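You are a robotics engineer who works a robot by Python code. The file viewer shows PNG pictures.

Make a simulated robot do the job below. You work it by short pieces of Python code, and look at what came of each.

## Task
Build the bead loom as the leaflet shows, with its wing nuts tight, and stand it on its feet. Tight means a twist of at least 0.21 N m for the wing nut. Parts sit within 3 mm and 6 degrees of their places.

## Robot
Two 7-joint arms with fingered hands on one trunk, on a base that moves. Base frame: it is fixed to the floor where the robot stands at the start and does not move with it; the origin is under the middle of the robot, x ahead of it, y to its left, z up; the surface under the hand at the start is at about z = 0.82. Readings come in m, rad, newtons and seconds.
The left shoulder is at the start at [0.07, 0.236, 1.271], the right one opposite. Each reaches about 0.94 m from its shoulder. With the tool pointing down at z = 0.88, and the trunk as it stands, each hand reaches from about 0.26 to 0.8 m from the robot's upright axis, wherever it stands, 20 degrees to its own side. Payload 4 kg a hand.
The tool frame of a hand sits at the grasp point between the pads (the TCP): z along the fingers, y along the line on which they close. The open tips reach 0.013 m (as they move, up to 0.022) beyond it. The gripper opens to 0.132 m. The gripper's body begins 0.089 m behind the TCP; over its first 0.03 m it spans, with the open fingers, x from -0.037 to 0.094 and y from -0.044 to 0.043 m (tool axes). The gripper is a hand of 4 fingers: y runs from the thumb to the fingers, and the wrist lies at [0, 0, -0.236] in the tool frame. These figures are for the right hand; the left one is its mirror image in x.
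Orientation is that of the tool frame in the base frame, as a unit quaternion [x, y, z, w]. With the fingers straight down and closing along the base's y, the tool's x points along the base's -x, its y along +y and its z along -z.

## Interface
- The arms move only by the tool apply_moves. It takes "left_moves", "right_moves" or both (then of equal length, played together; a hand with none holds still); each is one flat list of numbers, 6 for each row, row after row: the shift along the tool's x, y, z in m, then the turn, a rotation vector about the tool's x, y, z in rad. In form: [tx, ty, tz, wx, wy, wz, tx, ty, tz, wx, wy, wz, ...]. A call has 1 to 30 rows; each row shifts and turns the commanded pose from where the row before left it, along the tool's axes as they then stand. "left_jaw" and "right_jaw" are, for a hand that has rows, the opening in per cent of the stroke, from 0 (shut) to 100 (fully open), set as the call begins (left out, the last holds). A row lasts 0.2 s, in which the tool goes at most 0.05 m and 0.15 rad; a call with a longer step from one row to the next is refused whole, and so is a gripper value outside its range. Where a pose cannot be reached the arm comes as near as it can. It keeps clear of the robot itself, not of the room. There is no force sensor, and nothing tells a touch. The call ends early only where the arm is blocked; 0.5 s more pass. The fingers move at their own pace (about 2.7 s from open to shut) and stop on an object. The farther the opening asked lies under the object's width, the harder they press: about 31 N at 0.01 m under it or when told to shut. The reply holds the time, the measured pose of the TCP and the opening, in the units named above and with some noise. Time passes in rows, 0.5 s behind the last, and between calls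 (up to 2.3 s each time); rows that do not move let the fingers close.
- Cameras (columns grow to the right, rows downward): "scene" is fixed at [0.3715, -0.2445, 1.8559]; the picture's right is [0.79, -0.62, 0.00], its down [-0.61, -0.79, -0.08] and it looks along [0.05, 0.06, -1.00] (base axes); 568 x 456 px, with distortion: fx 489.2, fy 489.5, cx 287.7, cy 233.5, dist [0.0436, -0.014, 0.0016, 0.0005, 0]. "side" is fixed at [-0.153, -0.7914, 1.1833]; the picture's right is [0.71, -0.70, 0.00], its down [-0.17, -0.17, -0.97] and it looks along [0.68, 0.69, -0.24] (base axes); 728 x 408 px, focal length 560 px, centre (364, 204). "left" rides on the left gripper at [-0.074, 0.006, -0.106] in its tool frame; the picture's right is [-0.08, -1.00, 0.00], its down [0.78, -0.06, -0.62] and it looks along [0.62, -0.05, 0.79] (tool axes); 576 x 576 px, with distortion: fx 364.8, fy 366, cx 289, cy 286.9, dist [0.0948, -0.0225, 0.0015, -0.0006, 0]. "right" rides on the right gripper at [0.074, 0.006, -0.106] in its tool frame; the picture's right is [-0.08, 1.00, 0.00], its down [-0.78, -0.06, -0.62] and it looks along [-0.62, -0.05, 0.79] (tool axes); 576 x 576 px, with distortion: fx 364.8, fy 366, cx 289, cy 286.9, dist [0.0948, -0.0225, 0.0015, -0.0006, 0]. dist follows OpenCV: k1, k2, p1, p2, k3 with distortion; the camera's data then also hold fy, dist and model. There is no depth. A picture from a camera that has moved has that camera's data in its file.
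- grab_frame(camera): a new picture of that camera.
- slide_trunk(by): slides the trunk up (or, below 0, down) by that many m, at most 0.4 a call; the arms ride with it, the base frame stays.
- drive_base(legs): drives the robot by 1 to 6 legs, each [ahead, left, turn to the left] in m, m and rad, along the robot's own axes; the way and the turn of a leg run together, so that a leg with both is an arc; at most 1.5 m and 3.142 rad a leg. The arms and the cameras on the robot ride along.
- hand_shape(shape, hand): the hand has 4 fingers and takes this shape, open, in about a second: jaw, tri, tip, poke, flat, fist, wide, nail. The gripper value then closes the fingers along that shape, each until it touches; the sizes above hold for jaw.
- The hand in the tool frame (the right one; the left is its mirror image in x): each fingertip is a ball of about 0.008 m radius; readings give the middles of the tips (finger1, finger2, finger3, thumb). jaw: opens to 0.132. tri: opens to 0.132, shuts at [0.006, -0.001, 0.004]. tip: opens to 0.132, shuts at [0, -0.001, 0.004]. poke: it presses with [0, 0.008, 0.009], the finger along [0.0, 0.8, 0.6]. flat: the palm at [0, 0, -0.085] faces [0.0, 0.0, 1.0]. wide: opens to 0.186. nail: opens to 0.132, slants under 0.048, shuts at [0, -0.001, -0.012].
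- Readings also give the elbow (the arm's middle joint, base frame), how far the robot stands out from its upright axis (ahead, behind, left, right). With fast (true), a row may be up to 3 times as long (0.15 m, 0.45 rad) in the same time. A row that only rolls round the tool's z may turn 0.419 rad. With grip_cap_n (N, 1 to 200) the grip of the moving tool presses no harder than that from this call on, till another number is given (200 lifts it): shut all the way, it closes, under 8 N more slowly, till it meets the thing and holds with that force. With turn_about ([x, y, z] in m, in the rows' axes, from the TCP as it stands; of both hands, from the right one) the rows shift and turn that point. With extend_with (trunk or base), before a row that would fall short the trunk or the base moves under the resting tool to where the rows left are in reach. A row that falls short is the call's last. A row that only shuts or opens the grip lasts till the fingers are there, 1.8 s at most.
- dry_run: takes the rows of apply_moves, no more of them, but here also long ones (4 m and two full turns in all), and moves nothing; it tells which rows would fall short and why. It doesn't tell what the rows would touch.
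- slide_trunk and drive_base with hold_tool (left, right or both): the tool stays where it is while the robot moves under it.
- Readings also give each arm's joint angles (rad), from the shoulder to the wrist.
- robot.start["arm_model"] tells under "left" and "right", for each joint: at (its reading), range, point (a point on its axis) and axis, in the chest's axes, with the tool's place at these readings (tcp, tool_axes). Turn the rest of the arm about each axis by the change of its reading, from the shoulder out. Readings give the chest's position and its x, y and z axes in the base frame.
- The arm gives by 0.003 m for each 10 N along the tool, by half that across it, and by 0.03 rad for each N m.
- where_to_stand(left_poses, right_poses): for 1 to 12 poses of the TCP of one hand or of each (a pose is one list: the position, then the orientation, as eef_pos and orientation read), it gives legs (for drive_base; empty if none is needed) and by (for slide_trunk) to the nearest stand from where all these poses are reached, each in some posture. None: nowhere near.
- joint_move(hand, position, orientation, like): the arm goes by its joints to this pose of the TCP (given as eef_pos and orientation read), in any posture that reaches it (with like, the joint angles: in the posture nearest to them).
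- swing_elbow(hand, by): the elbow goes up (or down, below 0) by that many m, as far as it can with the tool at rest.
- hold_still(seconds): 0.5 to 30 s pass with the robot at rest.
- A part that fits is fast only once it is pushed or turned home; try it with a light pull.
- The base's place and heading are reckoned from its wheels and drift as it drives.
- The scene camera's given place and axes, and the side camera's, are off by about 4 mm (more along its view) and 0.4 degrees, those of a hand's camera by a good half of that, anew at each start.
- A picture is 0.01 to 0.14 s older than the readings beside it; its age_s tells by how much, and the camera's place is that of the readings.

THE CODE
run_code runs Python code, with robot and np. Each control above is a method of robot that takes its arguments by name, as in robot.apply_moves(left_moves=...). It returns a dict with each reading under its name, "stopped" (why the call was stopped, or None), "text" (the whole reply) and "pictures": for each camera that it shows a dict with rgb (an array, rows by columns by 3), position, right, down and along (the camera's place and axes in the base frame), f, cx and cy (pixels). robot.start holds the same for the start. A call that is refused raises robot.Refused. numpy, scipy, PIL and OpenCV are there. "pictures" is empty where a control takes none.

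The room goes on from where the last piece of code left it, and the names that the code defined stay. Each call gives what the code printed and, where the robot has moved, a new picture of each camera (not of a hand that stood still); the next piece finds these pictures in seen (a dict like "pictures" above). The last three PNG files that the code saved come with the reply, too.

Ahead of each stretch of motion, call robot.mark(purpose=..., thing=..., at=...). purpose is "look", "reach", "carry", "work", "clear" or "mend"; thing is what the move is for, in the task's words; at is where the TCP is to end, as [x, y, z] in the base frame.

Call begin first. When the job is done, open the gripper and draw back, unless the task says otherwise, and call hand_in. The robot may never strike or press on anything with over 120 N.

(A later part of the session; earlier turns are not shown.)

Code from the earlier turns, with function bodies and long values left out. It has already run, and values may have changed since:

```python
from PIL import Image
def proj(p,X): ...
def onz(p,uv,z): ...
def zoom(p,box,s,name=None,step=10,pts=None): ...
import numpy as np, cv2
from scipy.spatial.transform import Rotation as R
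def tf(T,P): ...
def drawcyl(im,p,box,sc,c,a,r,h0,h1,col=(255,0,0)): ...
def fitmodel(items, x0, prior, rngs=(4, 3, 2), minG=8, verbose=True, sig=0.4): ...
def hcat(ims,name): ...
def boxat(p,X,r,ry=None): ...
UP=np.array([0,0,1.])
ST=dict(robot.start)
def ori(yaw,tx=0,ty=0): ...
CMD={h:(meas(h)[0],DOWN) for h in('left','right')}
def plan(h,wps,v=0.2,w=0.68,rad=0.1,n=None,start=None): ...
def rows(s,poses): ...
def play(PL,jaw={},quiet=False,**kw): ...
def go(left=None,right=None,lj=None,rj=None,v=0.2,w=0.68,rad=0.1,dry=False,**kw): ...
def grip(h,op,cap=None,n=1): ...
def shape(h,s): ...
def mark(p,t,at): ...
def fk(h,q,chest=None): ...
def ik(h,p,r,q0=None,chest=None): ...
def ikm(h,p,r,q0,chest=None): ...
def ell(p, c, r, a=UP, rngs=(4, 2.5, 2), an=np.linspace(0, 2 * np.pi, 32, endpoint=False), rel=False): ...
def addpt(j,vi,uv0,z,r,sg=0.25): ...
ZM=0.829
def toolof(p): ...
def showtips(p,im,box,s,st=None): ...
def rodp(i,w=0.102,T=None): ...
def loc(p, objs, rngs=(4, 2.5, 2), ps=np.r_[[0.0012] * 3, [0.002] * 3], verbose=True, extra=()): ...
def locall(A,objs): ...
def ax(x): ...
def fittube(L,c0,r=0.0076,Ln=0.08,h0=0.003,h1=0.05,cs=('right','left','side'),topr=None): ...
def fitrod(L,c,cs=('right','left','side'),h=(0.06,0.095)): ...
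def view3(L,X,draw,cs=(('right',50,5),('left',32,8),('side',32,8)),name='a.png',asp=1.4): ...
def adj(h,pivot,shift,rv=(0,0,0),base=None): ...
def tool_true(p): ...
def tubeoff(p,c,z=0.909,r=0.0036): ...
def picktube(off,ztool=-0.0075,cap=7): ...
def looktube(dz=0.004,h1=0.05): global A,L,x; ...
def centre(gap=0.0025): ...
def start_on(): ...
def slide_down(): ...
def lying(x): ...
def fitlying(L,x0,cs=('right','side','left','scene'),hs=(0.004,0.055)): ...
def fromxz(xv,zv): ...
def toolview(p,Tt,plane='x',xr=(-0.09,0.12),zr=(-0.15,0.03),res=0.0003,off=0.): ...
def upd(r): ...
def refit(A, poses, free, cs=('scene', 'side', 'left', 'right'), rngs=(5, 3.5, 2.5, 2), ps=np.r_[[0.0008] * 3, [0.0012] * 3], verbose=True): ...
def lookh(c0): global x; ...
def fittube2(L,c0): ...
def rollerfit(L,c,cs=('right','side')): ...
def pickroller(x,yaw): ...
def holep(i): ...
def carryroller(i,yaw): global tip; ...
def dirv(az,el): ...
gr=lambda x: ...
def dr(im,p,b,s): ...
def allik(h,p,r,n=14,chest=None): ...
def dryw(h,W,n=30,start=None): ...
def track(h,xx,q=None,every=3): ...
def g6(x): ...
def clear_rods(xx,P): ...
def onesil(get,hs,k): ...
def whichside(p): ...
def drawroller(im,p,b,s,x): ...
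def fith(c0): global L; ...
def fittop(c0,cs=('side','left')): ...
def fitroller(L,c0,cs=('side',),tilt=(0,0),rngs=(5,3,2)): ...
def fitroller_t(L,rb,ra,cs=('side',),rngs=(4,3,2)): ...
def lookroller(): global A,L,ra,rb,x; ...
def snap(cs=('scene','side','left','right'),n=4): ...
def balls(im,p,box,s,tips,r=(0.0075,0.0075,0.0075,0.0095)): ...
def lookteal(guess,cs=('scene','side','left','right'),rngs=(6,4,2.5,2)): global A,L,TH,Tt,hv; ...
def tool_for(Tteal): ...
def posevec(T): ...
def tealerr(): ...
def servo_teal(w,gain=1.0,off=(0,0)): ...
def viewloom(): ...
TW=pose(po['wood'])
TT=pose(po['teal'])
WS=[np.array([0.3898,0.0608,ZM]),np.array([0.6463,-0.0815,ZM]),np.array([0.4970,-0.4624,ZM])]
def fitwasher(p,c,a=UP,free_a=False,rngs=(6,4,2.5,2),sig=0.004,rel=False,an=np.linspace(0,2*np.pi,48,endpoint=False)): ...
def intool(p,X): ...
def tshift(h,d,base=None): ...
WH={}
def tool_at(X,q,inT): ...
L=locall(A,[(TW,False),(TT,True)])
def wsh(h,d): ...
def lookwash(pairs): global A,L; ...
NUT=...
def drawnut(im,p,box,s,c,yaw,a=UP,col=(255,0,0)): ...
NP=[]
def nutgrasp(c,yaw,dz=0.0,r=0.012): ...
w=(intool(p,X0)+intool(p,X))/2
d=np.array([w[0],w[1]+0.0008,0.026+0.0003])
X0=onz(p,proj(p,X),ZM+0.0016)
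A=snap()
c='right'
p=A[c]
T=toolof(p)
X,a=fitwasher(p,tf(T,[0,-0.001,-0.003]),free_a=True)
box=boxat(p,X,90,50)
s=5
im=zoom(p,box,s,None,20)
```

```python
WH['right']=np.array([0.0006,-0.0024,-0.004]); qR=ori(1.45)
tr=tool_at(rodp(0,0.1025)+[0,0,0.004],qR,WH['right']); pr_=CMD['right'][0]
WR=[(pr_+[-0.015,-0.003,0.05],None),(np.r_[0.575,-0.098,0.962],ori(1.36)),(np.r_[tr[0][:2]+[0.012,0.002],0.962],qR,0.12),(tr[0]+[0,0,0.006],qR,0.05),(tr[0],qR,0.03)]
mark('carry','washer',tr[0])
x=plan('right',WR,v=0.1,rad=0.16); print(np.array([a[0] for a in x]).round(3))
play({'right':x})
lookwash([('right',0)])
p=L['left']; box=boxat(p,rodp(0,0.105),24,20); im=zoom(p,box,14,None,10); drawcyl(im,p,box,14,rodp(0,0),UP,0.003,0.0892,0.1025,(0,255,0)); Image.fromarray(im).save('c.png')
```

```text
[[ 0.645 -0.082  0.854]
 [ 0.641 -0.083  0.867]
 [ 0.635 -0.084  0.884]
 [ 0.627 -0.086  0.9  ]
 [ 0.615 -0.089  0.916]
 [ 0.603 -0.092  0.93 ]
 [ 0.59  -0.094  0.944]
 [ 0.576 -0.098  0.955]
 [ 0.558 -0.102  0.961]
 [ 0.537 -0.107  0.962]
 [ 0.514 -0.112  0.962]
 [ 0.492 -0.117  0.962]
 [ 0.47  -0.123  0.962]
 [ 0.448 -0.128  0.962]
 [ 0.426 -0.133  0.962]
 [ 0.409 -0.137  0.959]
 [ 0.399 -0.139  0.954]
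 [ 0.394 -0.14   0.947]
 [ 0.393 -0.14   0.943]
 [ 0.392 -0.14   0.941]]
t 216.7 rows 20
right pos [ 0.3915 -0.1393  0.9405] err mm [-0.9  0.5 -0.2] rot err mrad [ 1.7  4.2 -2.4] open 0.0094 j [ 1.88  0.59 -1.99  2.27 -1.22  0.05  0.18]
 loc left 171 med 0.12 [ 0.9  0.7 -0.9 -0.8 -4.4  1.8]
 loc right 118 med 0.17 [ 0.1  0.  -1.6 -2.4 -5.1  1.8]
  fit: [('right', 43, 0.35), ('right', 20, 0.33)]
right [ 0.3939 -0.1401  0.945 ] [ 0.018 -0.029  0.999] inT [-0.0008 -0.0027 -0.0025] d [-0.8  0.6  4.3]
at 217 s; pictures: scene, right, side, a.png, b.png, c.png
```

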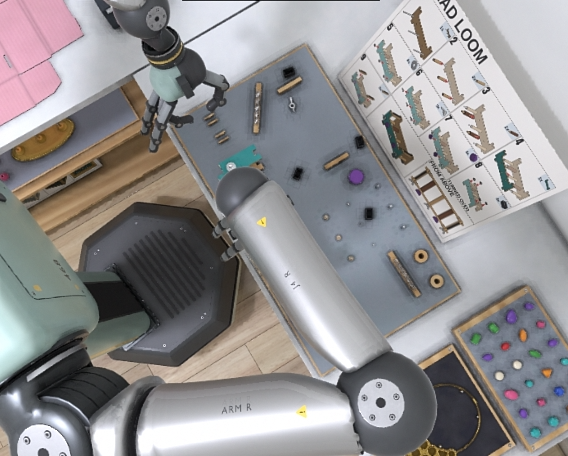

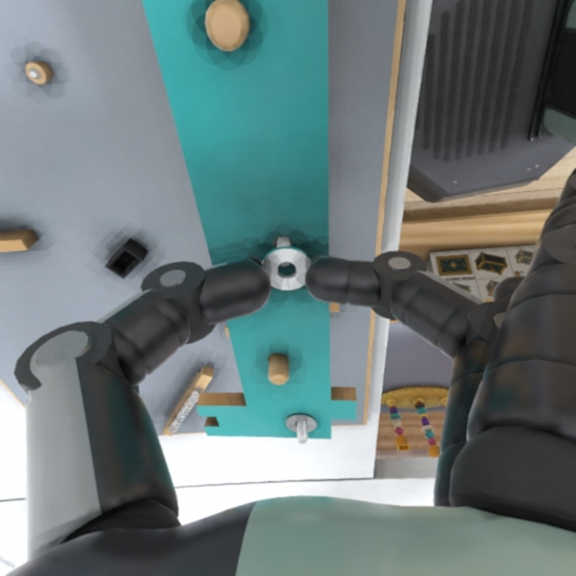

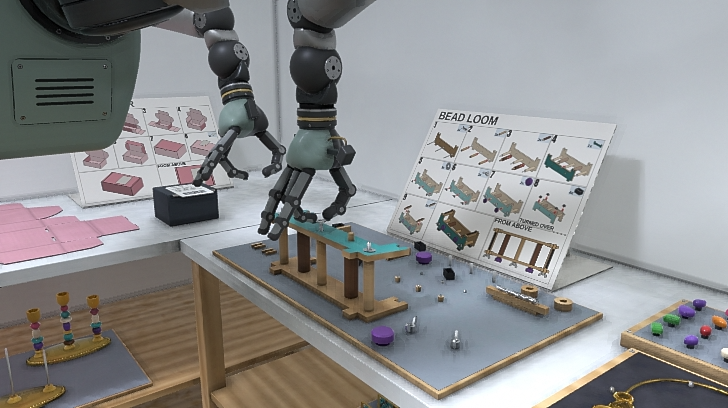

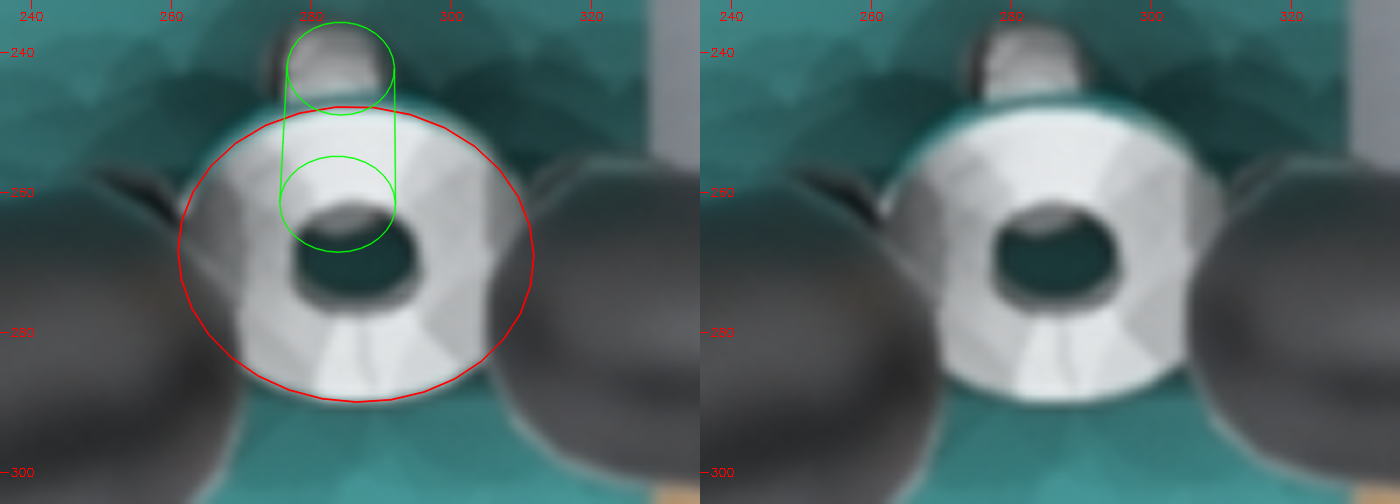

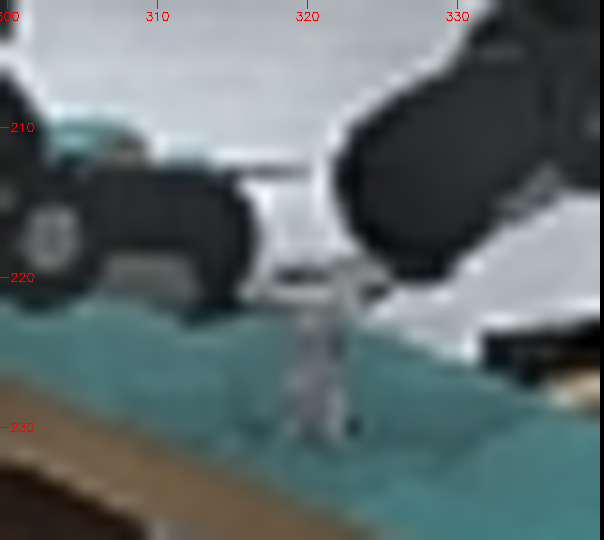

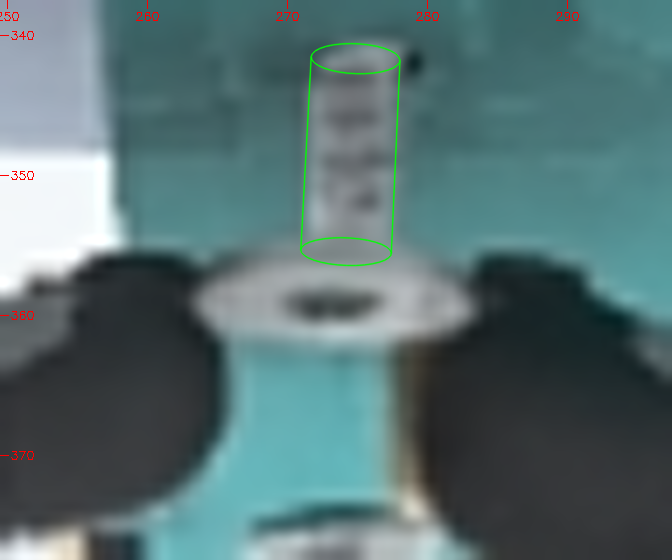

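```python
mark('carry','washer',CMD['right'][0]-[0,0,0.012])
go(right=[wsh('right',[1.1,-0.3,-1.5]),wsh('right',[1.1,-0.3,-12.5])],v=0.015,rad=0.05)
lookwash([('right',0)])
```

```text
t 218.6 rows 5
right pos [ 0.3928 -0.1407  0.9286] err mm [-0.7 -0.6  0.4] rot err mrad [ 1.5  1.3 -2.4] open 0.0093 j [ 1.85  0.59 -2.    2.25 -1.21  0.01  0.17]
 loc left 169 med 0.15 [ 1.   0.9 -0.9 -0.  -4.4  2. ]
 loc right 120 med 0.21 [-1.3 -1.3 -2.3 -3.7 -3.1  0.3]
  fit: [('right', 39, 0.14), ('right', 20, 0.54)]
right [ 0.3951 -0.1419  0.9344] [0.024 0.017 1.   ] inT [ 0.0007 -0.0024 -0.0046] d [ 0.3 -1.2 -6.3]
at 219 s; pictures: scene, right, side, a.png, b.png
```

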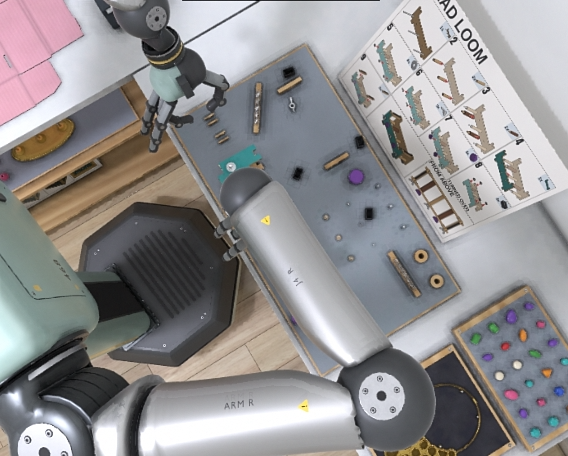

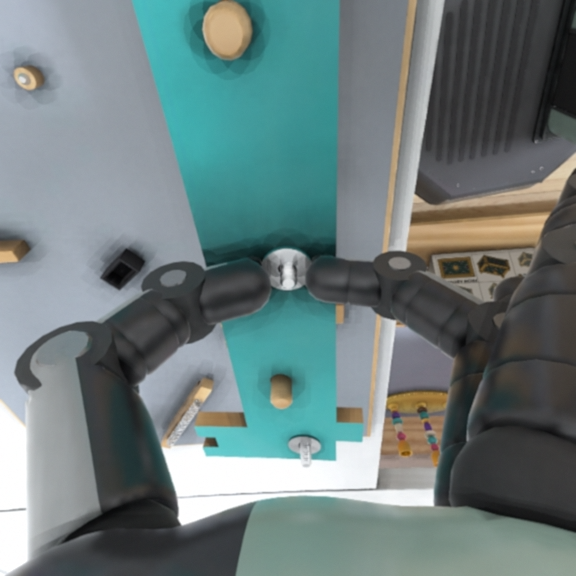

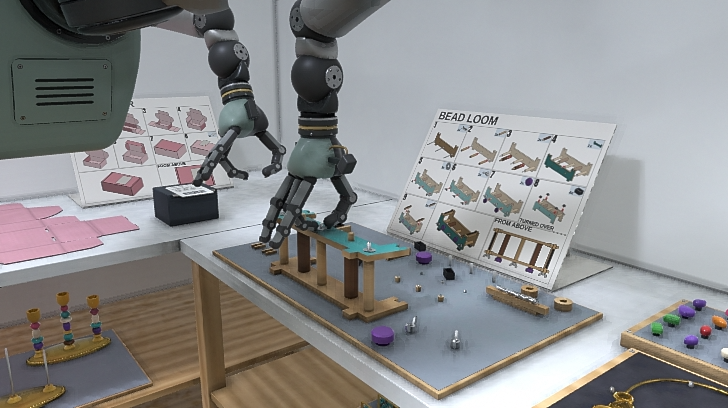

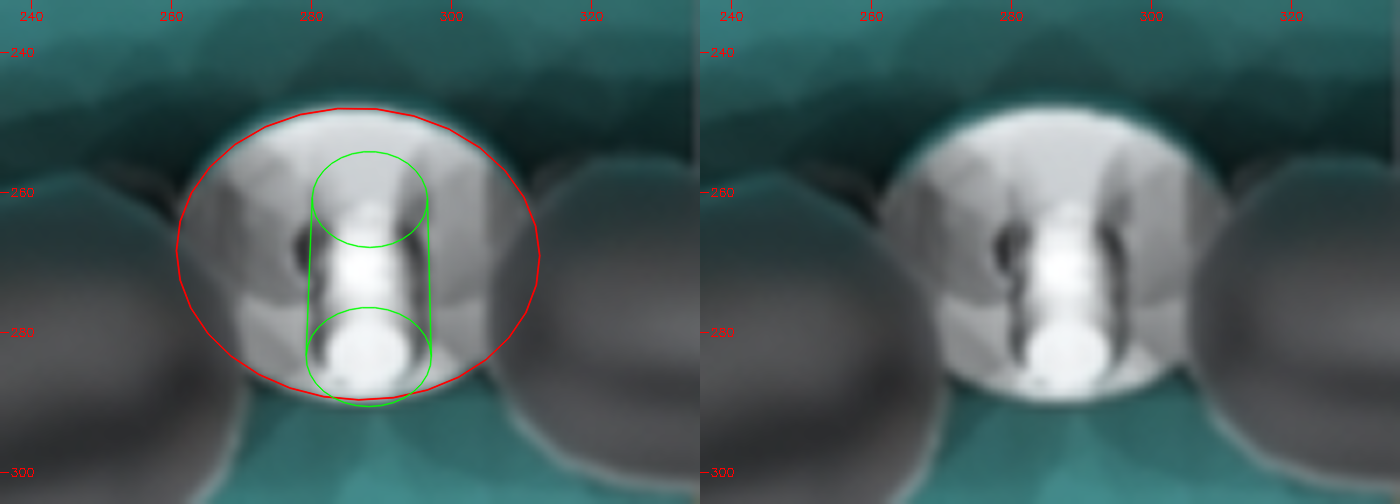

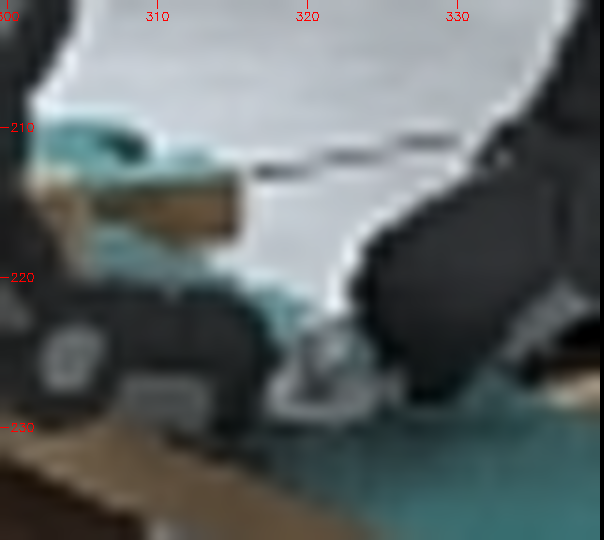

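```python
mark('clear','washer',CMD['right'][0]+[0,0,0.045])
play({'right':[CMD['right']]*2+plan('right',[wsh('right',[0,0,18]),wsh('right',[0,-10,46])],v=0.09,rad=0.08)},{'right':0.028},grip_cap_n=10)
mark('reach','wing nut',NP[2][0]+[0,0,0.016])
shape('right','tip')
gR=nutgrasp(NP[2][0],NP[2][1]+np.pi-0.05,0.02)
WR=[(np.array([0.385,-0.345,0.972]),ori(2.5)),(np.r_[gR[0][:2],0.925],ori(3.35)),(np.r_[gR[0][:2],0.885],gR[1]),(gR[0],gR[1],0.06)]
r=go(right=WR,dry=True,rad=0.15)
if 'every row' in r['text']:
    go(right=WR,rj=0.016,rad=0.15)
    print(np.array(ST['right_fingertips']))
    A=snap(); p=A['right']; box=boxat(p,NP[2][0]+[0,0,0.015],100,80); im=zoom(p,box,5,None,20); drawnut(im,p,box,5,*NP[2]); balls(im,p,box,5,tf(toolof(p),np.array(ST['right_fingertips']))); Image.fromarray(im).save('a.png')
```

```text
t 221.2 rows 6
right pos [ 0.3932 -0.1489  0.9753] err mm [-0.3  1.2  1.1] rot err mrad [ 1.5  1.3 -2.4] open 0.028 j [ 1.96  0.64 -1.96  2.3  -1.25  0.13  0.17]
None 0.1312 [[ 0.0233  0.1027 -0.0117]
 [-0.0002  0.0718  0.0055]
 [-0.0222  0.1008 -0.0099]
 [ 0.0003 -0.0732  0.0047]]
20 every row is in reach
right fingertips at the last pose, as now bent (base frame): [[0.45, -0.491, 0.877], [0.415, -0.475, 0.859], [0.408, -0.51, 0.875], [0.347, -0.347, 0.86]]
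t 227.2 rows 20
right pos [ 0.3816 -0.4092  0.8646] err mm [-0.5  2.9 -0.6] rot err mrad [ 4.8  5.3 -3.4] open 0.0149 j [ 1.85  1.36 -2.21  2.09 -1.22 -0.12 -2.94]
[[ 0.0233  0.1027 -0.0117]
 [ 0.0005  0.0157  0.0054]
 [-0.0223  0.1033 -0.0121]
 [ 0.0001 -0.0168  0.004 ]]
at 227 s; pictures: scene, right, side, a.png
```

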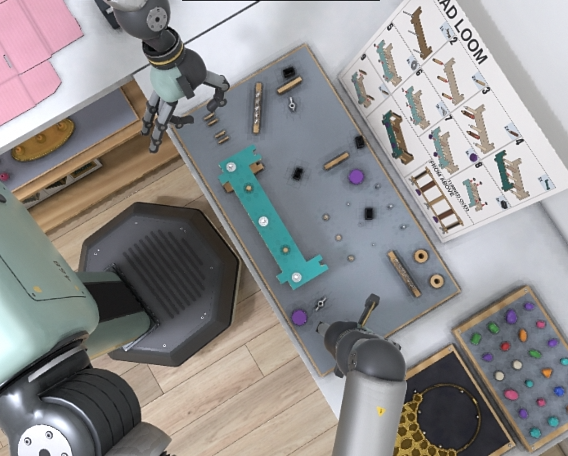

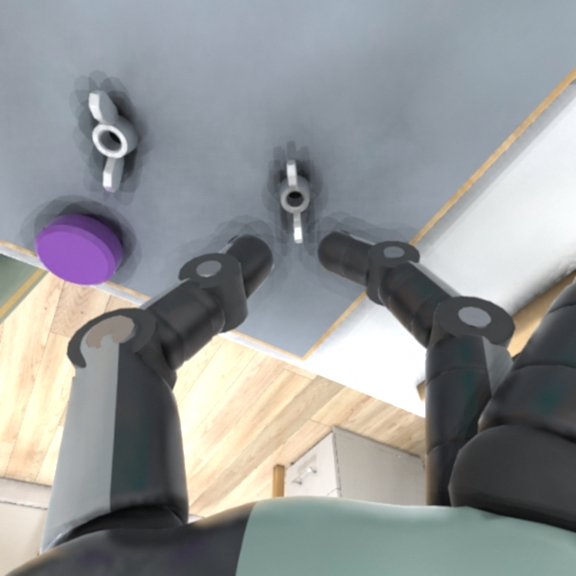

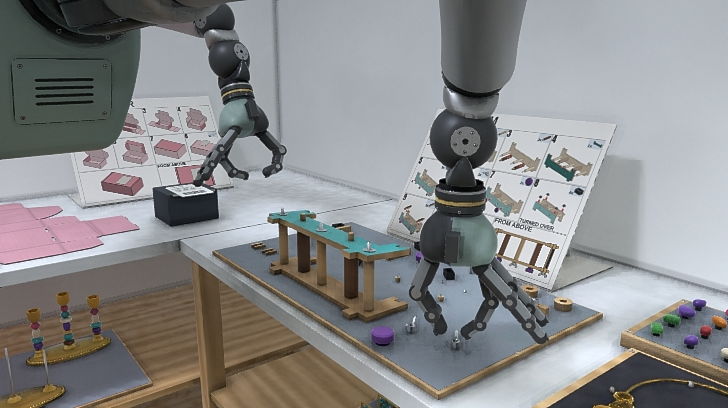

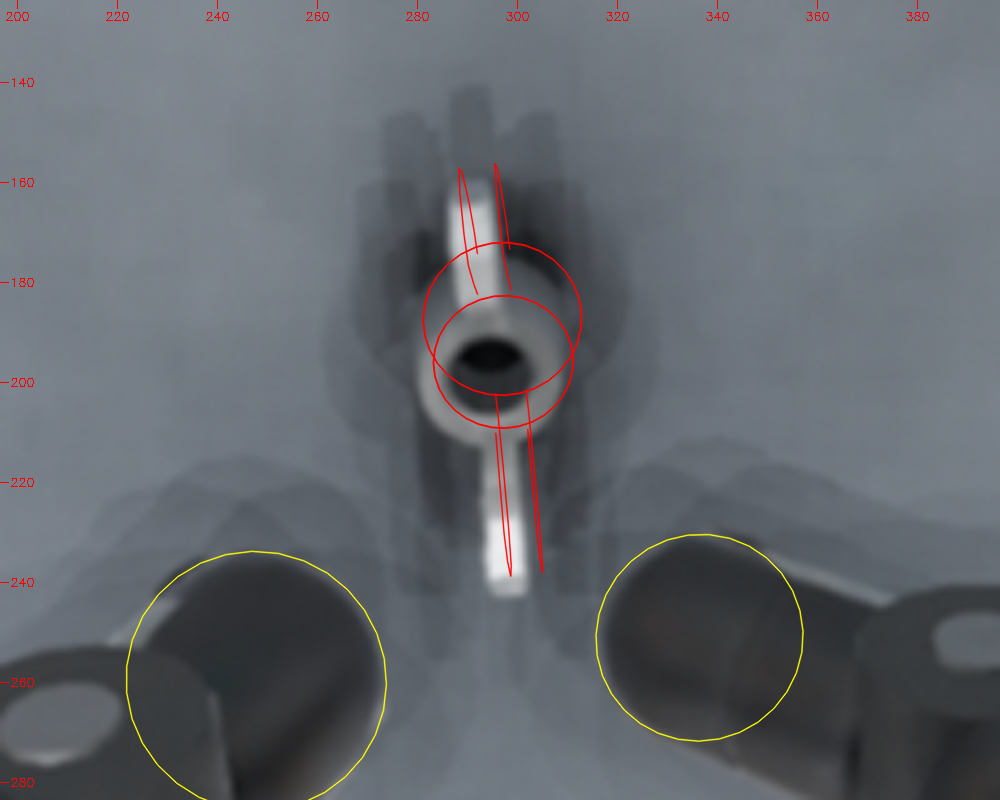

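```python
NUT['t']=0.00145; NUT['r1']=0.0057; NUT['rh']=0.0033
def nutframe(x):
    a=np.array([x[4],x[5],1.]); a/=np.linalg.norm(a); d=np.array([np.cos(x[3]),np.sin(x[3]),0]); d-=a*(d@a); d/=np.linalg.norm(d); return x[:3],d,np.cross(a,d),a
def nutedges(x,p,wings=(1,-1)):
    c,d,n,a=nutframe(x); Xs=[];Ns=[];Ts=[]
    for r,an in((NUT['rh'],np.linspace(0,2*np.pi,20,endpoint=False)),(NUT['r1'],np.r_[np.linspace(1.5,2.6,6),np.linspace(3.7,4.8,6)])):
        # angles counted from the wing nearest to the camera
        sg=np.sign((p['position']-c)@d); N=np.outer(np.cos(an),d*sg)+np.outer(np.sin(an),n); Xs.append(c+a*NUT['h']+r*N); Ns.append(N); Ts.append(np.cross(a,N))
    pr=NUT['prof'][5:]; pts=np.vstack([pr[i]+(pr[i+1]-pr[i])*f for i in range(len(pr)-1) for f in(0.2,0.7)])[:-1]; tg=np.vstack([pr[i+1]-pr[i] for i in range(len(pr)-1) for f in(0,1)])[:-1]; tg/=np.linalg.norm(tg,axis=1)[:,None]
    for sg in wings:
        for t in(1,-1):
            Xs.append(c+sg*np.outer(pts[:,0],d)+np.outer(pts[:,1],a)+t*NUT['t']*n); Ns.append(np.tile(t*n,(len(pts),1))); Ts.append(sg*np.outer(tg[:,0],d)+np.outer(tg[:,1],a))
    return np.vstack(Xs),np.vstack(Ns),np.vstack(Ts)
def fitnut(ps,x0,pr=(0.003,0.003,1e-5,0.2,1e-5,1e-5),rngs=(4,2.5,2),wings=(1,-1)):
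    return fitmodel([(p,lambda x,p:nutedges(x,p,wings)) for p in ps],x0,pr,rngs)
def drawnutx(im,p,box,s,x,col=(255,0,0)):
    c,d,n,a=nutframe(x); drawnut(im,p,box,s,c,x[3],a,col); drawcyl(im,p,box,s,c,a,NUT['rh'],NUT['h'],NUT['h'],col); return im
p=A['right']; c0=onz(p,np.array([294.7,198.3]),ZM+0.008); x=fitnut([p],np.r_[c0[:2],ZM,NP[2][1],0,0]); print(x, intool(p,x[:3]), 'hand yaw',np.arctan2(*(-toolof(p)[1::-1,0]))%np.pi)
xf=fitnut([p],x,(0.003,0.003,0.003,0.2,1e-5,1e-5)); print(xf,intool(p,xf[:3]))
c1=onz(p,np.array([110,141.]),ZM+0.008); x1=fitnut([p],np.r_[c1[:2],ZM,NP[1][1],0,0]); print(x1)
box=np.array([260,140,330,260]); im=drawnutx(zoom(p,box,7,None,20),p,box,7,x); box=np.array([70,80,150,200]); im2=drawnutx(zoom(p,box,7,None,20),p,box,7,x1); hcat([im,im2,zoom(p,box,7,None,20)],'a.png')
```

```text
fit: [('right', 60, 0.2)]
[ 0.391  -0.4055  0.829   0.5223  0.     -0.    ] [0.0117 0.0015 0.0356] hand yaw 0.49012320244599605
  fit: [('right', 60, 0.2)]
[ 0.3915 -0.4052  0.8304  0.5215  0.     -0.    ] [0.0123 0.0015 0.0343]
  fit: [('right', 60, 0.27)]
[ 0.3838 -0.3372  0.829   0.245  -0.      0.    ]
at 227 s; pictures: a.png
```

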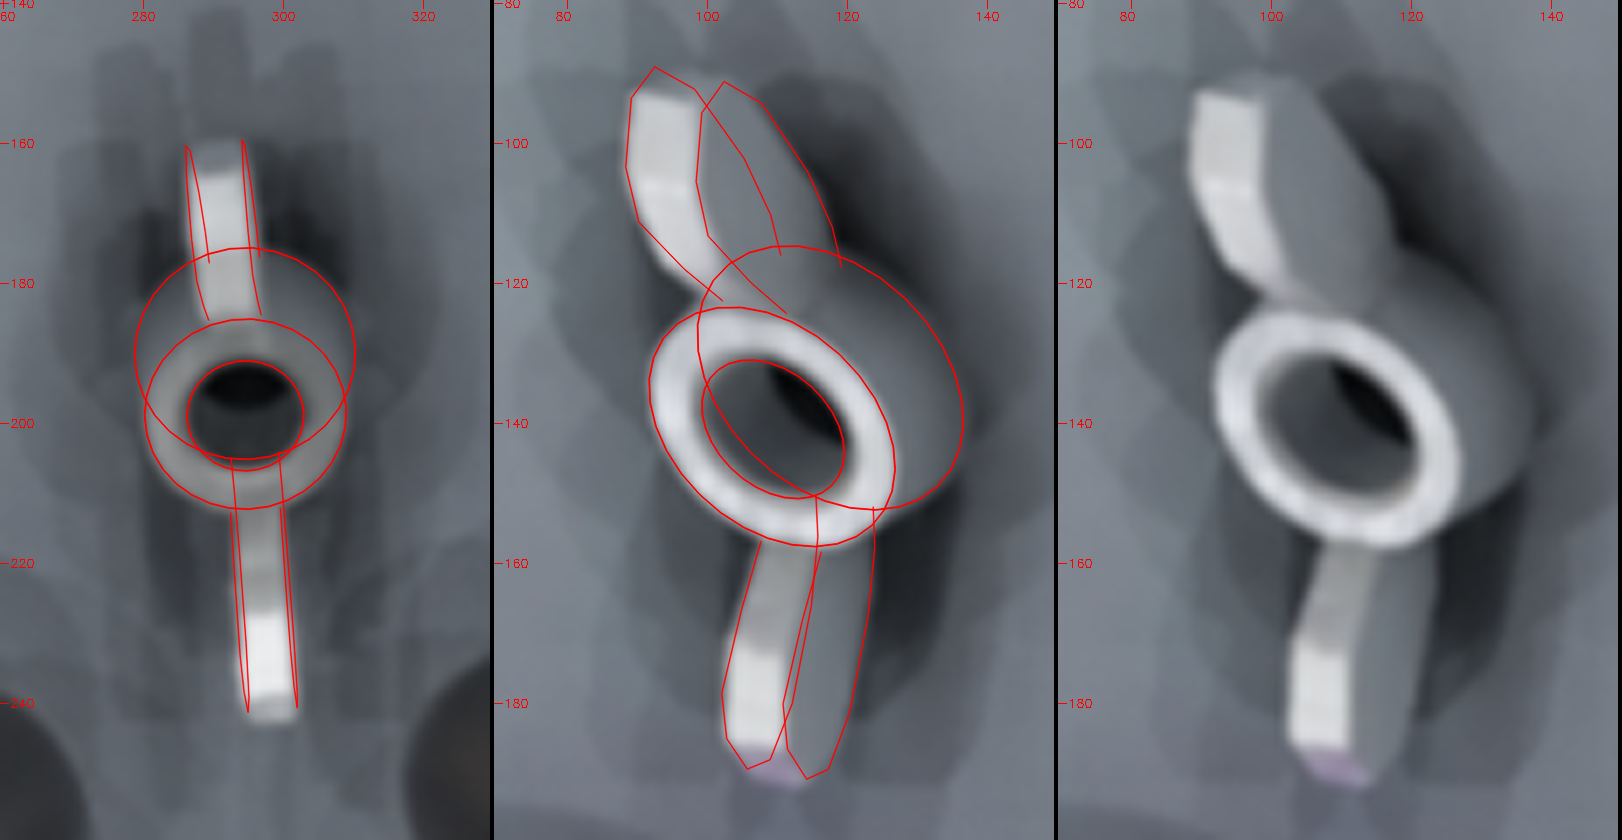

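```python
NP[1]=(np.array([0.3850,-0.3372,ZM]),0.245)
mark('reach','wing nut',CMD['right'][0]-[0,0,0.019])
go(right=[tshift('right',[0,0.001,0.004]),tshift('right',[0,0.001,0.019])],v=0.05,rad=0.06)
grip('right',0,10)
def nutinhand(h,guess,pr=(0.002,0.002,0.002,0.1,0.1,0.1),p=None,name='a.png'):
    p=p or A[h]; T=tool_true(p); sg=1 if h=='right' else -1
    xw=np.arctan2(T[1,0],T[0,0]); x=fitnut([p],np.r_[tf(T,guess),xw,0,0],pr,rngs=(5,3,2),wings=(sg,)); c,d,n,a=nutframe(x)
    N=np.eye(4); N[:3,:3]=np.c_[d,n,a]; N[:3,3]=c; NT=np.linalg.inv(T)@N; print('nut',x.round(4),'in tool',NT[:3,3].round(4),'wing',NT[:3,0].round(3),'axis',NT[:3,2].round(3))
    box=boxat(p,c+a*0.008,50,55); im=zoom(p,box,7,None,20); hcat([drawnutx(im.copy(),p,box,7,x),im],name); return x,NT
A=snap(); x,NT=nutinhand('right',[0.012,0.0005,0.016],(0.002,0.002,0.0005,0.1,0.1,0.1))
zoom(A['side'],boxat(A['side'],x[:3]+[0,0,0.012],30,22),14,'b.png',10);
```

```text
t 228.3 rows 3
right pos [ 0.3818 -0.4127  0.846 ] err mm [-0.8  0.2 -0.2] rot err mrad [ 4.8  5.3 -1.4] open 0.0149 j [ 1.8   1.34 -2.23  2.05 -1.16 -0.14 -2.97]
t 229.8 rows 1
right pos [ 0.3817 -0.4126  0.8463] err mm [-0.9  0.3  0.1] rot err mrad [ 4.8  5.3 -3.4] open 0.0003 j [ 1.8   1.34 -2.23  2.05 -1.16 -0.14 -2.97]
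[[ 0.0223  0.0938 -0.0056]
 [ 0.0004  0.0071  0.0048]
 [-0.0239  0.0936 -0.0051]
 [-0.0001 -0.0089  0.0028]]
  fit: [('right', 46, 0.19)]
nut [ 0.3902 -0.405   0.8304  0.4853  0.0283 -0.0315] in tool [ 0.0114 -0.0003  0.0156] wing [1.    0.004 0.007] axis [ 0.007  0.035 -0.999]
at 230 s; pictures: scene, right, side, a.png, b.png
```

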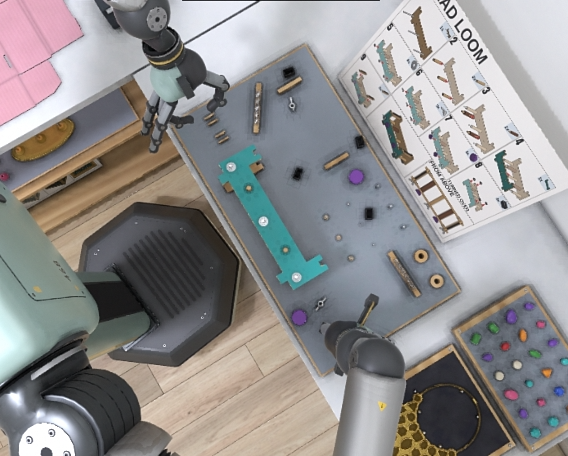

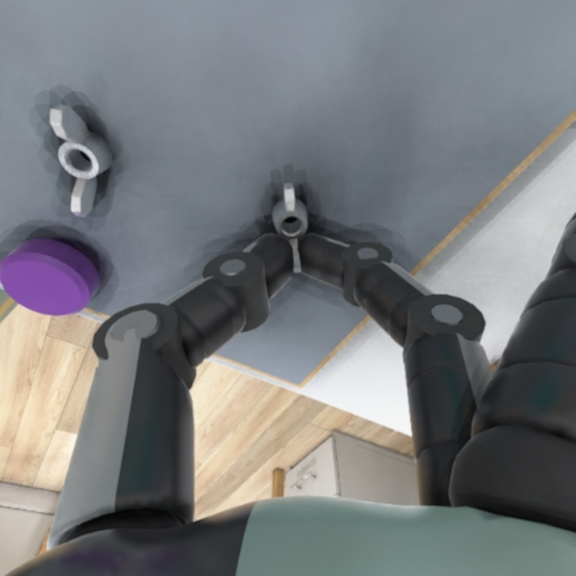

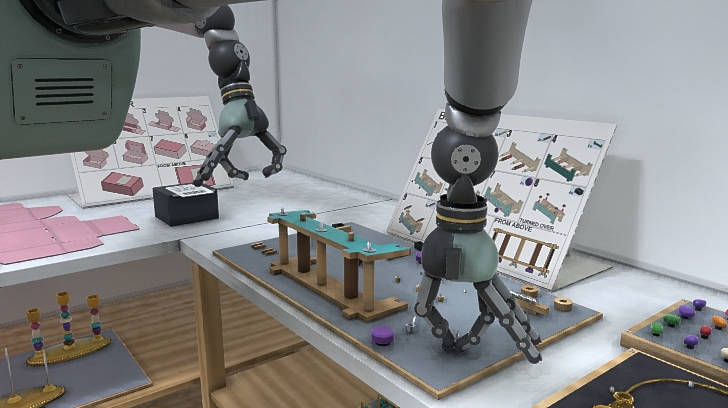

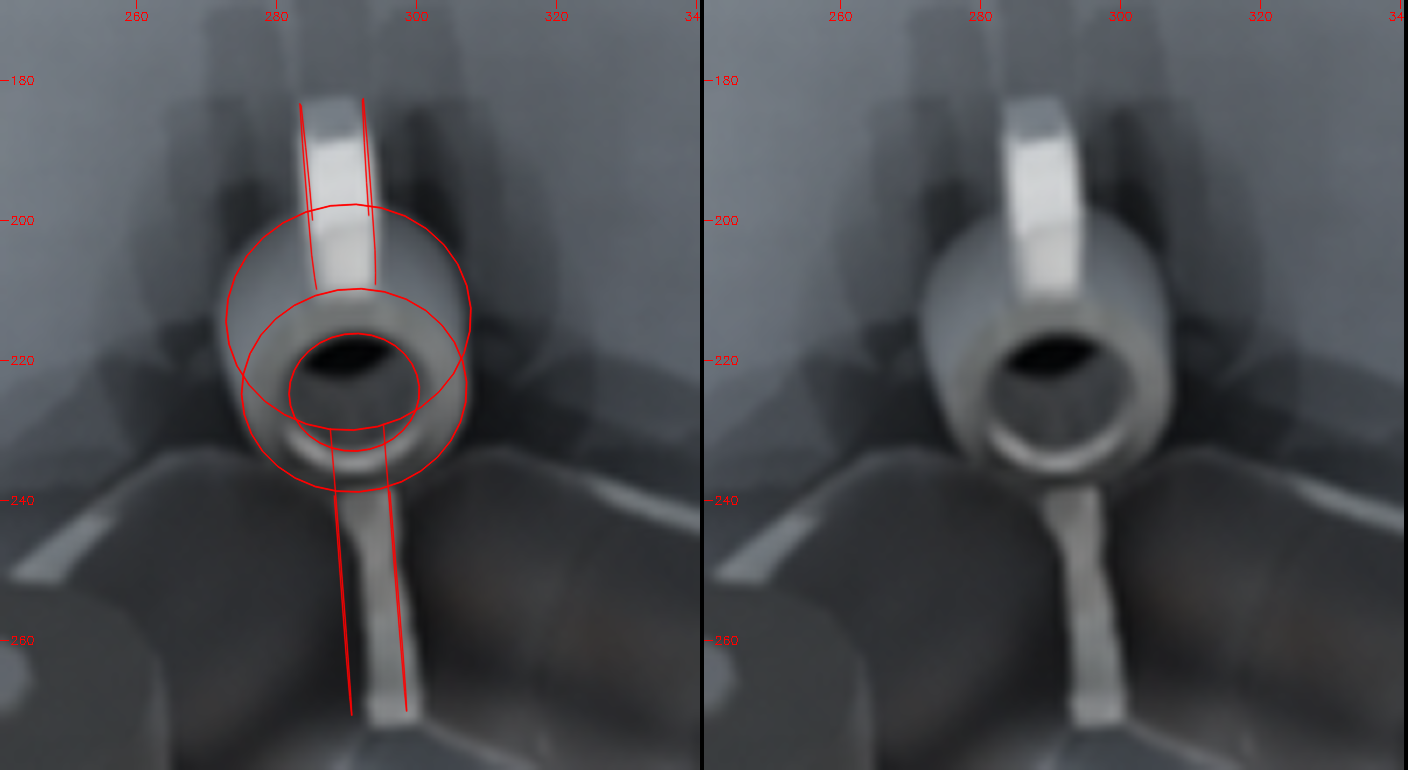

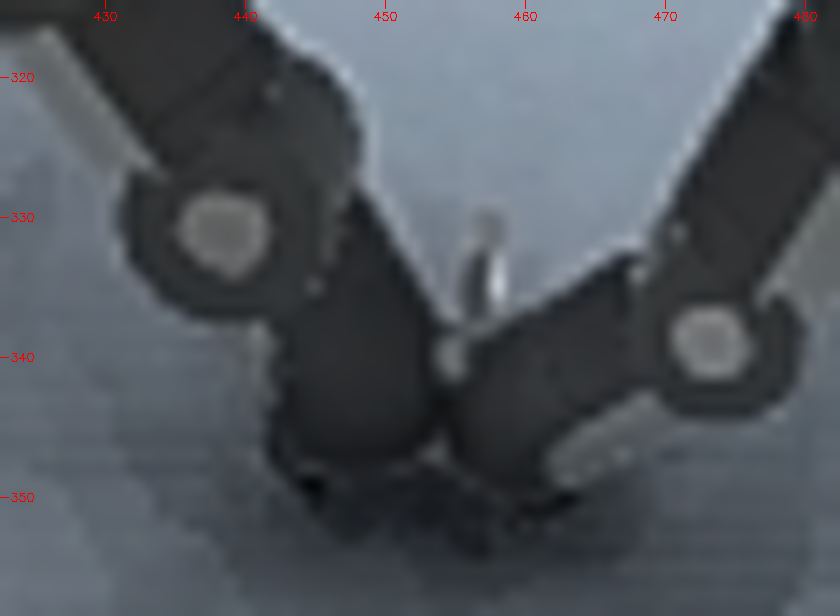

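```python
mark('carry','wing nut',rodp(1,0.125))
go(right=[wsh('right',[0,0,35])],v=0.06,rad=0.1)
print(np.array(ST['right_fingertips']))
def nutedges(x,p,wings=(1,-1)):
    c,d,n,a=nutframe(x); Xs=[];Ns=[];Ts=[]; sg=np.sign((p['position']-c)@d)
    for r,hh,an in((NUT['rh'],NUT['h'],np.linspace(-2.2,2.2,14)),(NUT['r1'],NUT['h'],np.r_[np.linspace(1.7,2.2,4),np.linspace(-2.2,-1.7,4)]),(NUT['r0'],0,np.r_[np.linspace(0.5,1.3,6),np.linspace(-1.3,-0.5,6)]),(NUT['rh'],0,np.linspace(2.4,3.88,6))):
        N=np.outer(np.cos(an),d*sg)+np.outer(np.sin(an),n); Xs.append(c+a*hh+r*N); Ns.append(N); Ts.append(np.cross(a,N))
    pr=NUT['prof'][5:]; pts=np.vstack([pr[i]+(pr[i+1]-pr[i])*f for i in range(len(pr)-1) for f in(0.2,0.7)])[:-1]; tg=np.vstack([pr[i+1]-pr[i] for i in range(len(pr)-1) for f in(0,1)])[:-1]; tg/=np.linalg.norm(tg,axis=1)[:,None]
    for s_ in(1,-1):
        k=slice(None) if s_ in wings else slice(0,3)
        for t in(1,-1):
            Xs.append((c+s_*np.outer(pts[:,0],d)+np.outer(pts[:,1],a)+t*NUT['t']*n)[k]); Ns.append(np.tile(t*n,(len(pts),1))[k]); Ts.append((s_*np.outer(tg[:,0],d)+np.outer(tg[:,1],a))[k])
    return np.vstack(Xs),np.vstack(Ns),np.vstack(Ts)
A=snap(n=8); x,NT=nutinhand('right',[0.0114,-0.0005,0.0156],(0.002,0.002,0.0007,0.1,0.1,0.1))
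p=A['side']; box=boxat(p,x[:3]+[0,0,0.012],30,22); im=zoom(p,box,14,None,10); hcat([drawnutx(im.copy(),p,box,14,x),im],'b.png')
```

```text
t 231.3 rows 5
right pos [ 0.382  -0.4122  0.8801] err mm [-0.6  0.7 -1.1] rot err mrad [ 5.3  3.4 -3.4] open 0.0003 j [ 1.87  1.38 -2.17  2.1  -1.28 -0.1  -2.94]
[[ 0.0233  0.078   0.0039]
 [ 0.0004  0.0071  0.0048]
 [-0.0231  0.0865 -0.0004]
 [-0.0001 -0.0089  0.0028]]
  fit: [('right', 48, 0.11)]
nut [ 0.3909 -0.4062  0.865   0.5137  0.0347 -0.095 ] in tool [ 0.0116 -0.0008  0.0155] wing [ 1.    -0.022 -0.018] axis [-0.016  0.094 -0.995]
at 231 s; pictures: scene, right, side, a.png, b.png
```

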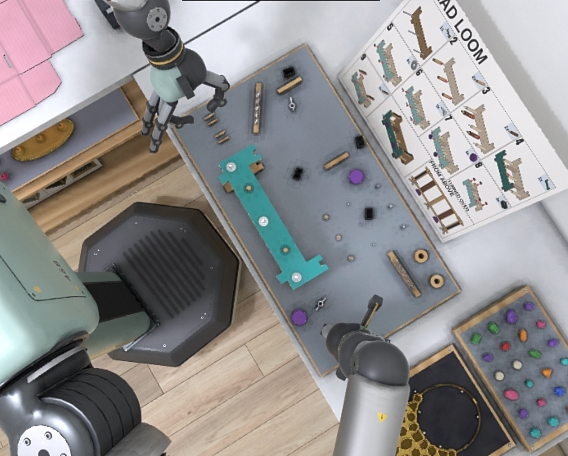

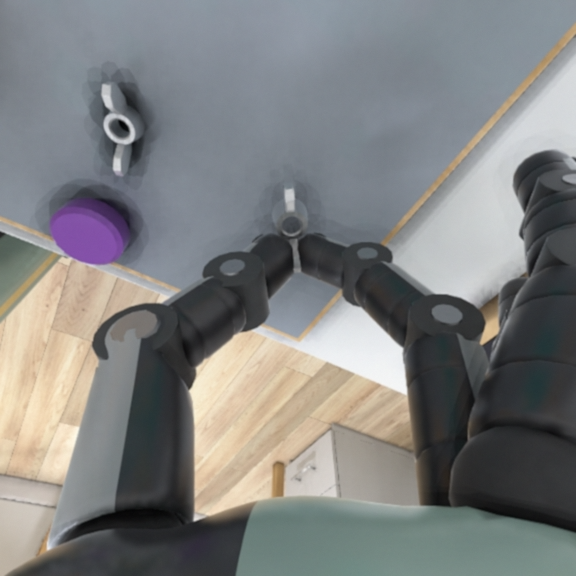

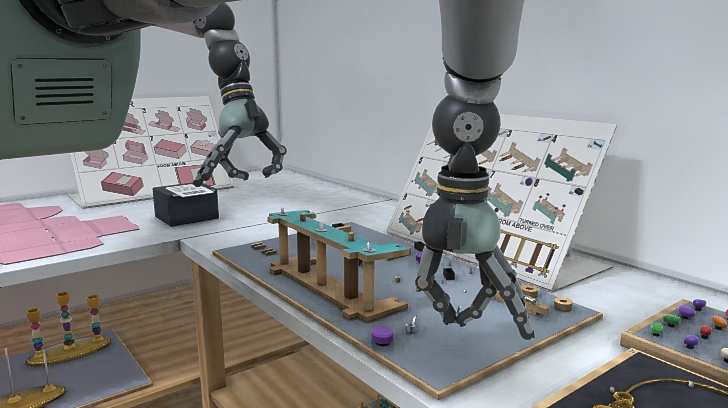

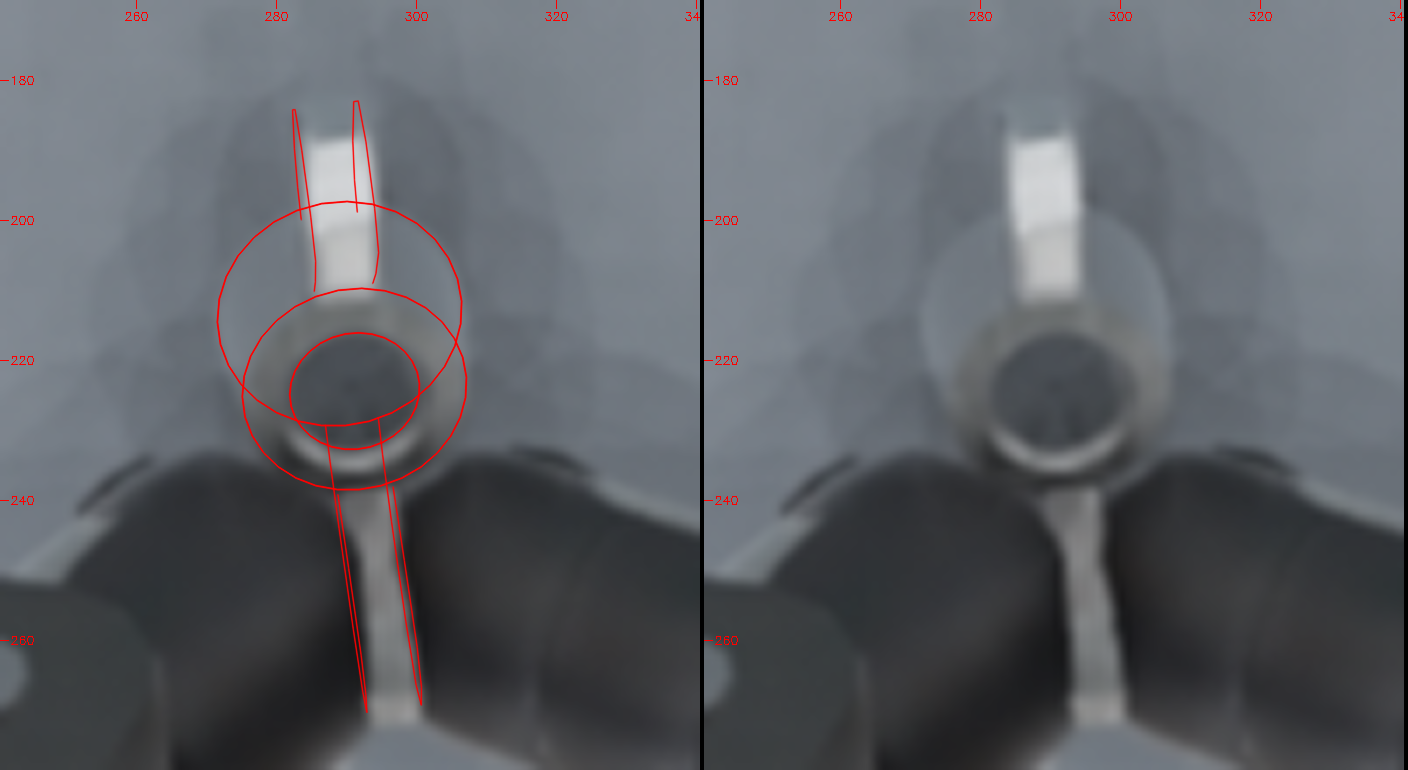

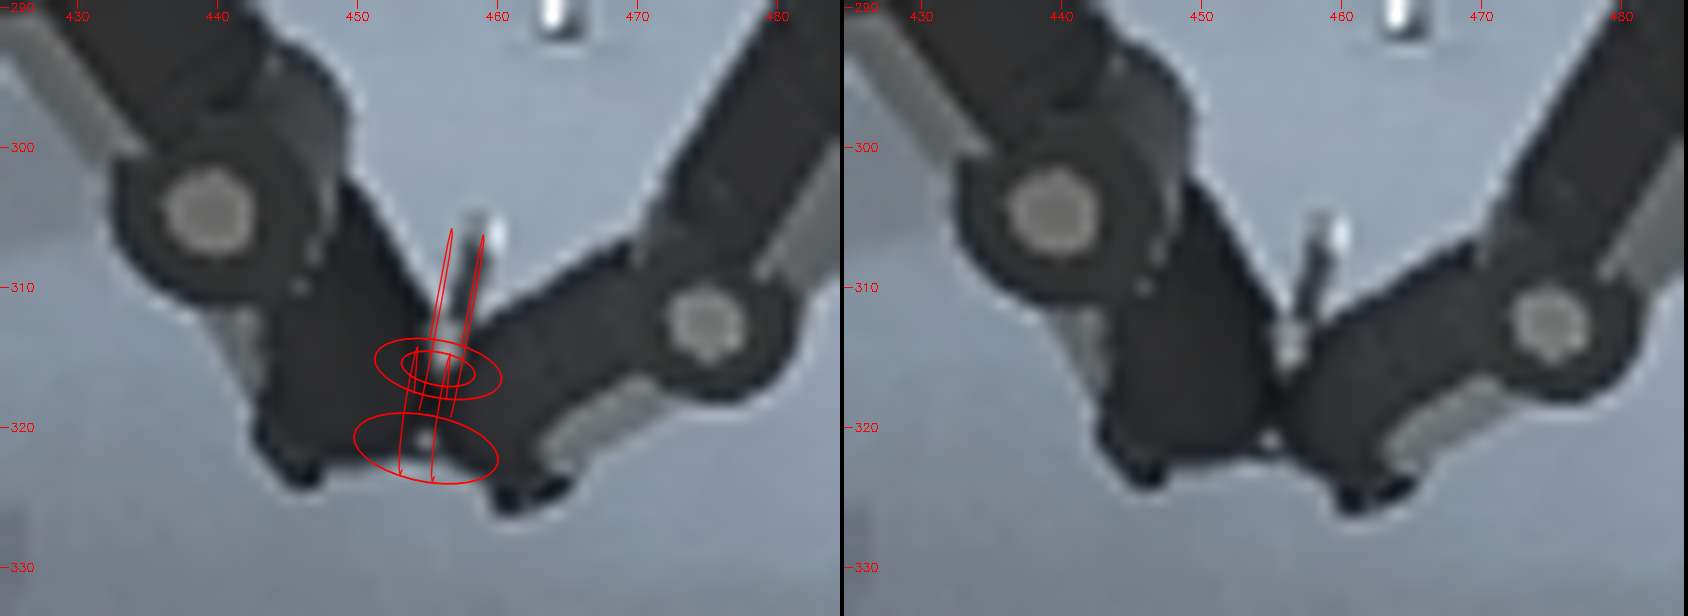

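```python
NH={'right':(np.array([0.0116,-0.0008,0.0155]),np.array([-0.005,0.088,-0.996]))}
def nutpose(h,X,yaw):
    c,a=NH[h]; a=a/np.linalg.norm(a); v=np.cross(a,[0,0,-1.]); q=ori(yaw)*R.from_rotvec(v/np.linalg.norm(v)*np.arcsin(np.linalg.norm(v))); return (np.array(X)-q.apply(c),q)
YR=3.65
tr=nutpose('right',rodp(1,0.1025)+[0,0,0.004],YR); print(tr[0],tr[1].apply(NH['right'][1]))
pr_=CMD['right'][0]
WR=[(pr_+[0,0.01,0.05],None),(np.r_[0.375,-0.35,0.975],tr[1]),(np.r_[tr[0][:2]+[0,-0.01],0.977],tr[1]),(tr[0]+[0,0,0.006],tr[1],0.05),(tr[0],tr[1],0.03)]
x_=plan('right',WR,v=0.1,rad=0.15); print(np.array([a[0] for a in x_]).round(3))
mark('carry','wing nut',tr[0]); play({'right':x_})
def looknut(h,i,other=None):
    global A,L,xn,NT
    A=snap(n=6); L=locall(A,[(TW,False),(TT,True)]); p=L[h]; T=tool_true(p)
    c,a=NH[h]; aw=T[:3,:3]@a; xn=fitnut([p],np.r_[tf(T,c),np.arctan2(T[1,0],T[0,0]),aw[:2]],(0.0015,0.0015,0.0004,0.1,0.05,0.05),rngs=(4,2.5,2),wings=(1 if h=='right' else -1,))
    print('nut',xn.round(4),'inT',tf(np.linalg.inv(T),xn[:3]).round(4),'d fit',((xn[:3]-rodp(i,0.1025))*1000).round(1),'d by tool',((tf(T,c)-rodp(i,0.1025))*1000).round(1))
    box=boxat(p,xn[:3]+[0,0,0.004],45,50); s=7; im=zoom(p,box,s,None,20); im2=drawnutx(im.copy(),p,box,s,xn); drawcyl(im2,p,box,s,rodp(i,0),UP,0.003,0.091,0.1025,(0,255,0)); hcat([im2,im],'a.png')
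    ims=[]
    for c_ in('side','left' if h=='right' else 'right'):
        p=L[c_]; box=boxat(p,rodp(i,0.108),22,20); s=9; im=zoom(p,box,s,None,10); im2=drawnutx(im.copy(),p,box,s,xn); drawcyl(im2,p,box,s,rodp(i,0),UP,0.003,0.091,0.1025,(0,255,0)); ims.append(np.vstack([im2,im]))
    hcat(ims,'b.png')
looknut('right',1)
```

```text
[ 0.3689 -0.2668  0.9603] [0.     0.     0.9999]
[[ 0.383 -0.412  0.888]
 [ 0.383 -0.408  0.903]
 [ 0.382 -0.403  0.922]
 [ 0.381 -0.394  0.937]
 [ 0.379 -0.38   0.95 ]
 [ 0.377 -0.364  0.962]
 [ 0.375 -0.348  0.972]
 [ 0.373 -0.329  0.975]
 [ 0.372 -0.309  0.976]
 [ 0.37  -0.29   0.976]
 [ 0.369 -0.277  0.973]
 [ 0.369 -0.27   0.968]
 [ 0.369 -0.267  0.963]
 [ 0.369 -0.267  0.96 ]]
t 234.4 rows 14
right pos [ 0.3697 -0.2661  0.9609] err mm [0.8 0.7 0.6] rot err mrad [ 6.5  1.  -0.4] open 0.0002 j [ 2.04  0.95 -2.12  2.44 -1.34  0.   -2.22]
 loc left 225 med 0.13 [ 0.5  0.1 -1.2 -0.7 -4.1  1.6]
 loc right 62 med 0.24 [ 0.6 -0.3 -1.4 -0.8 -0.1  2.5]
  fit: [('right', 59, 0.22)]
nut [ 0.3791 -0.2605  0.9459  0.5267  0.0219  0.004 ] inT [ 0.0116 -0.0007  0.0152] d fit [-0.1  1.2  5.2] d by tool [-0.2  1.3  4.9]
at 234 s; pictures: scene, right, side, a.png, b.png
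```

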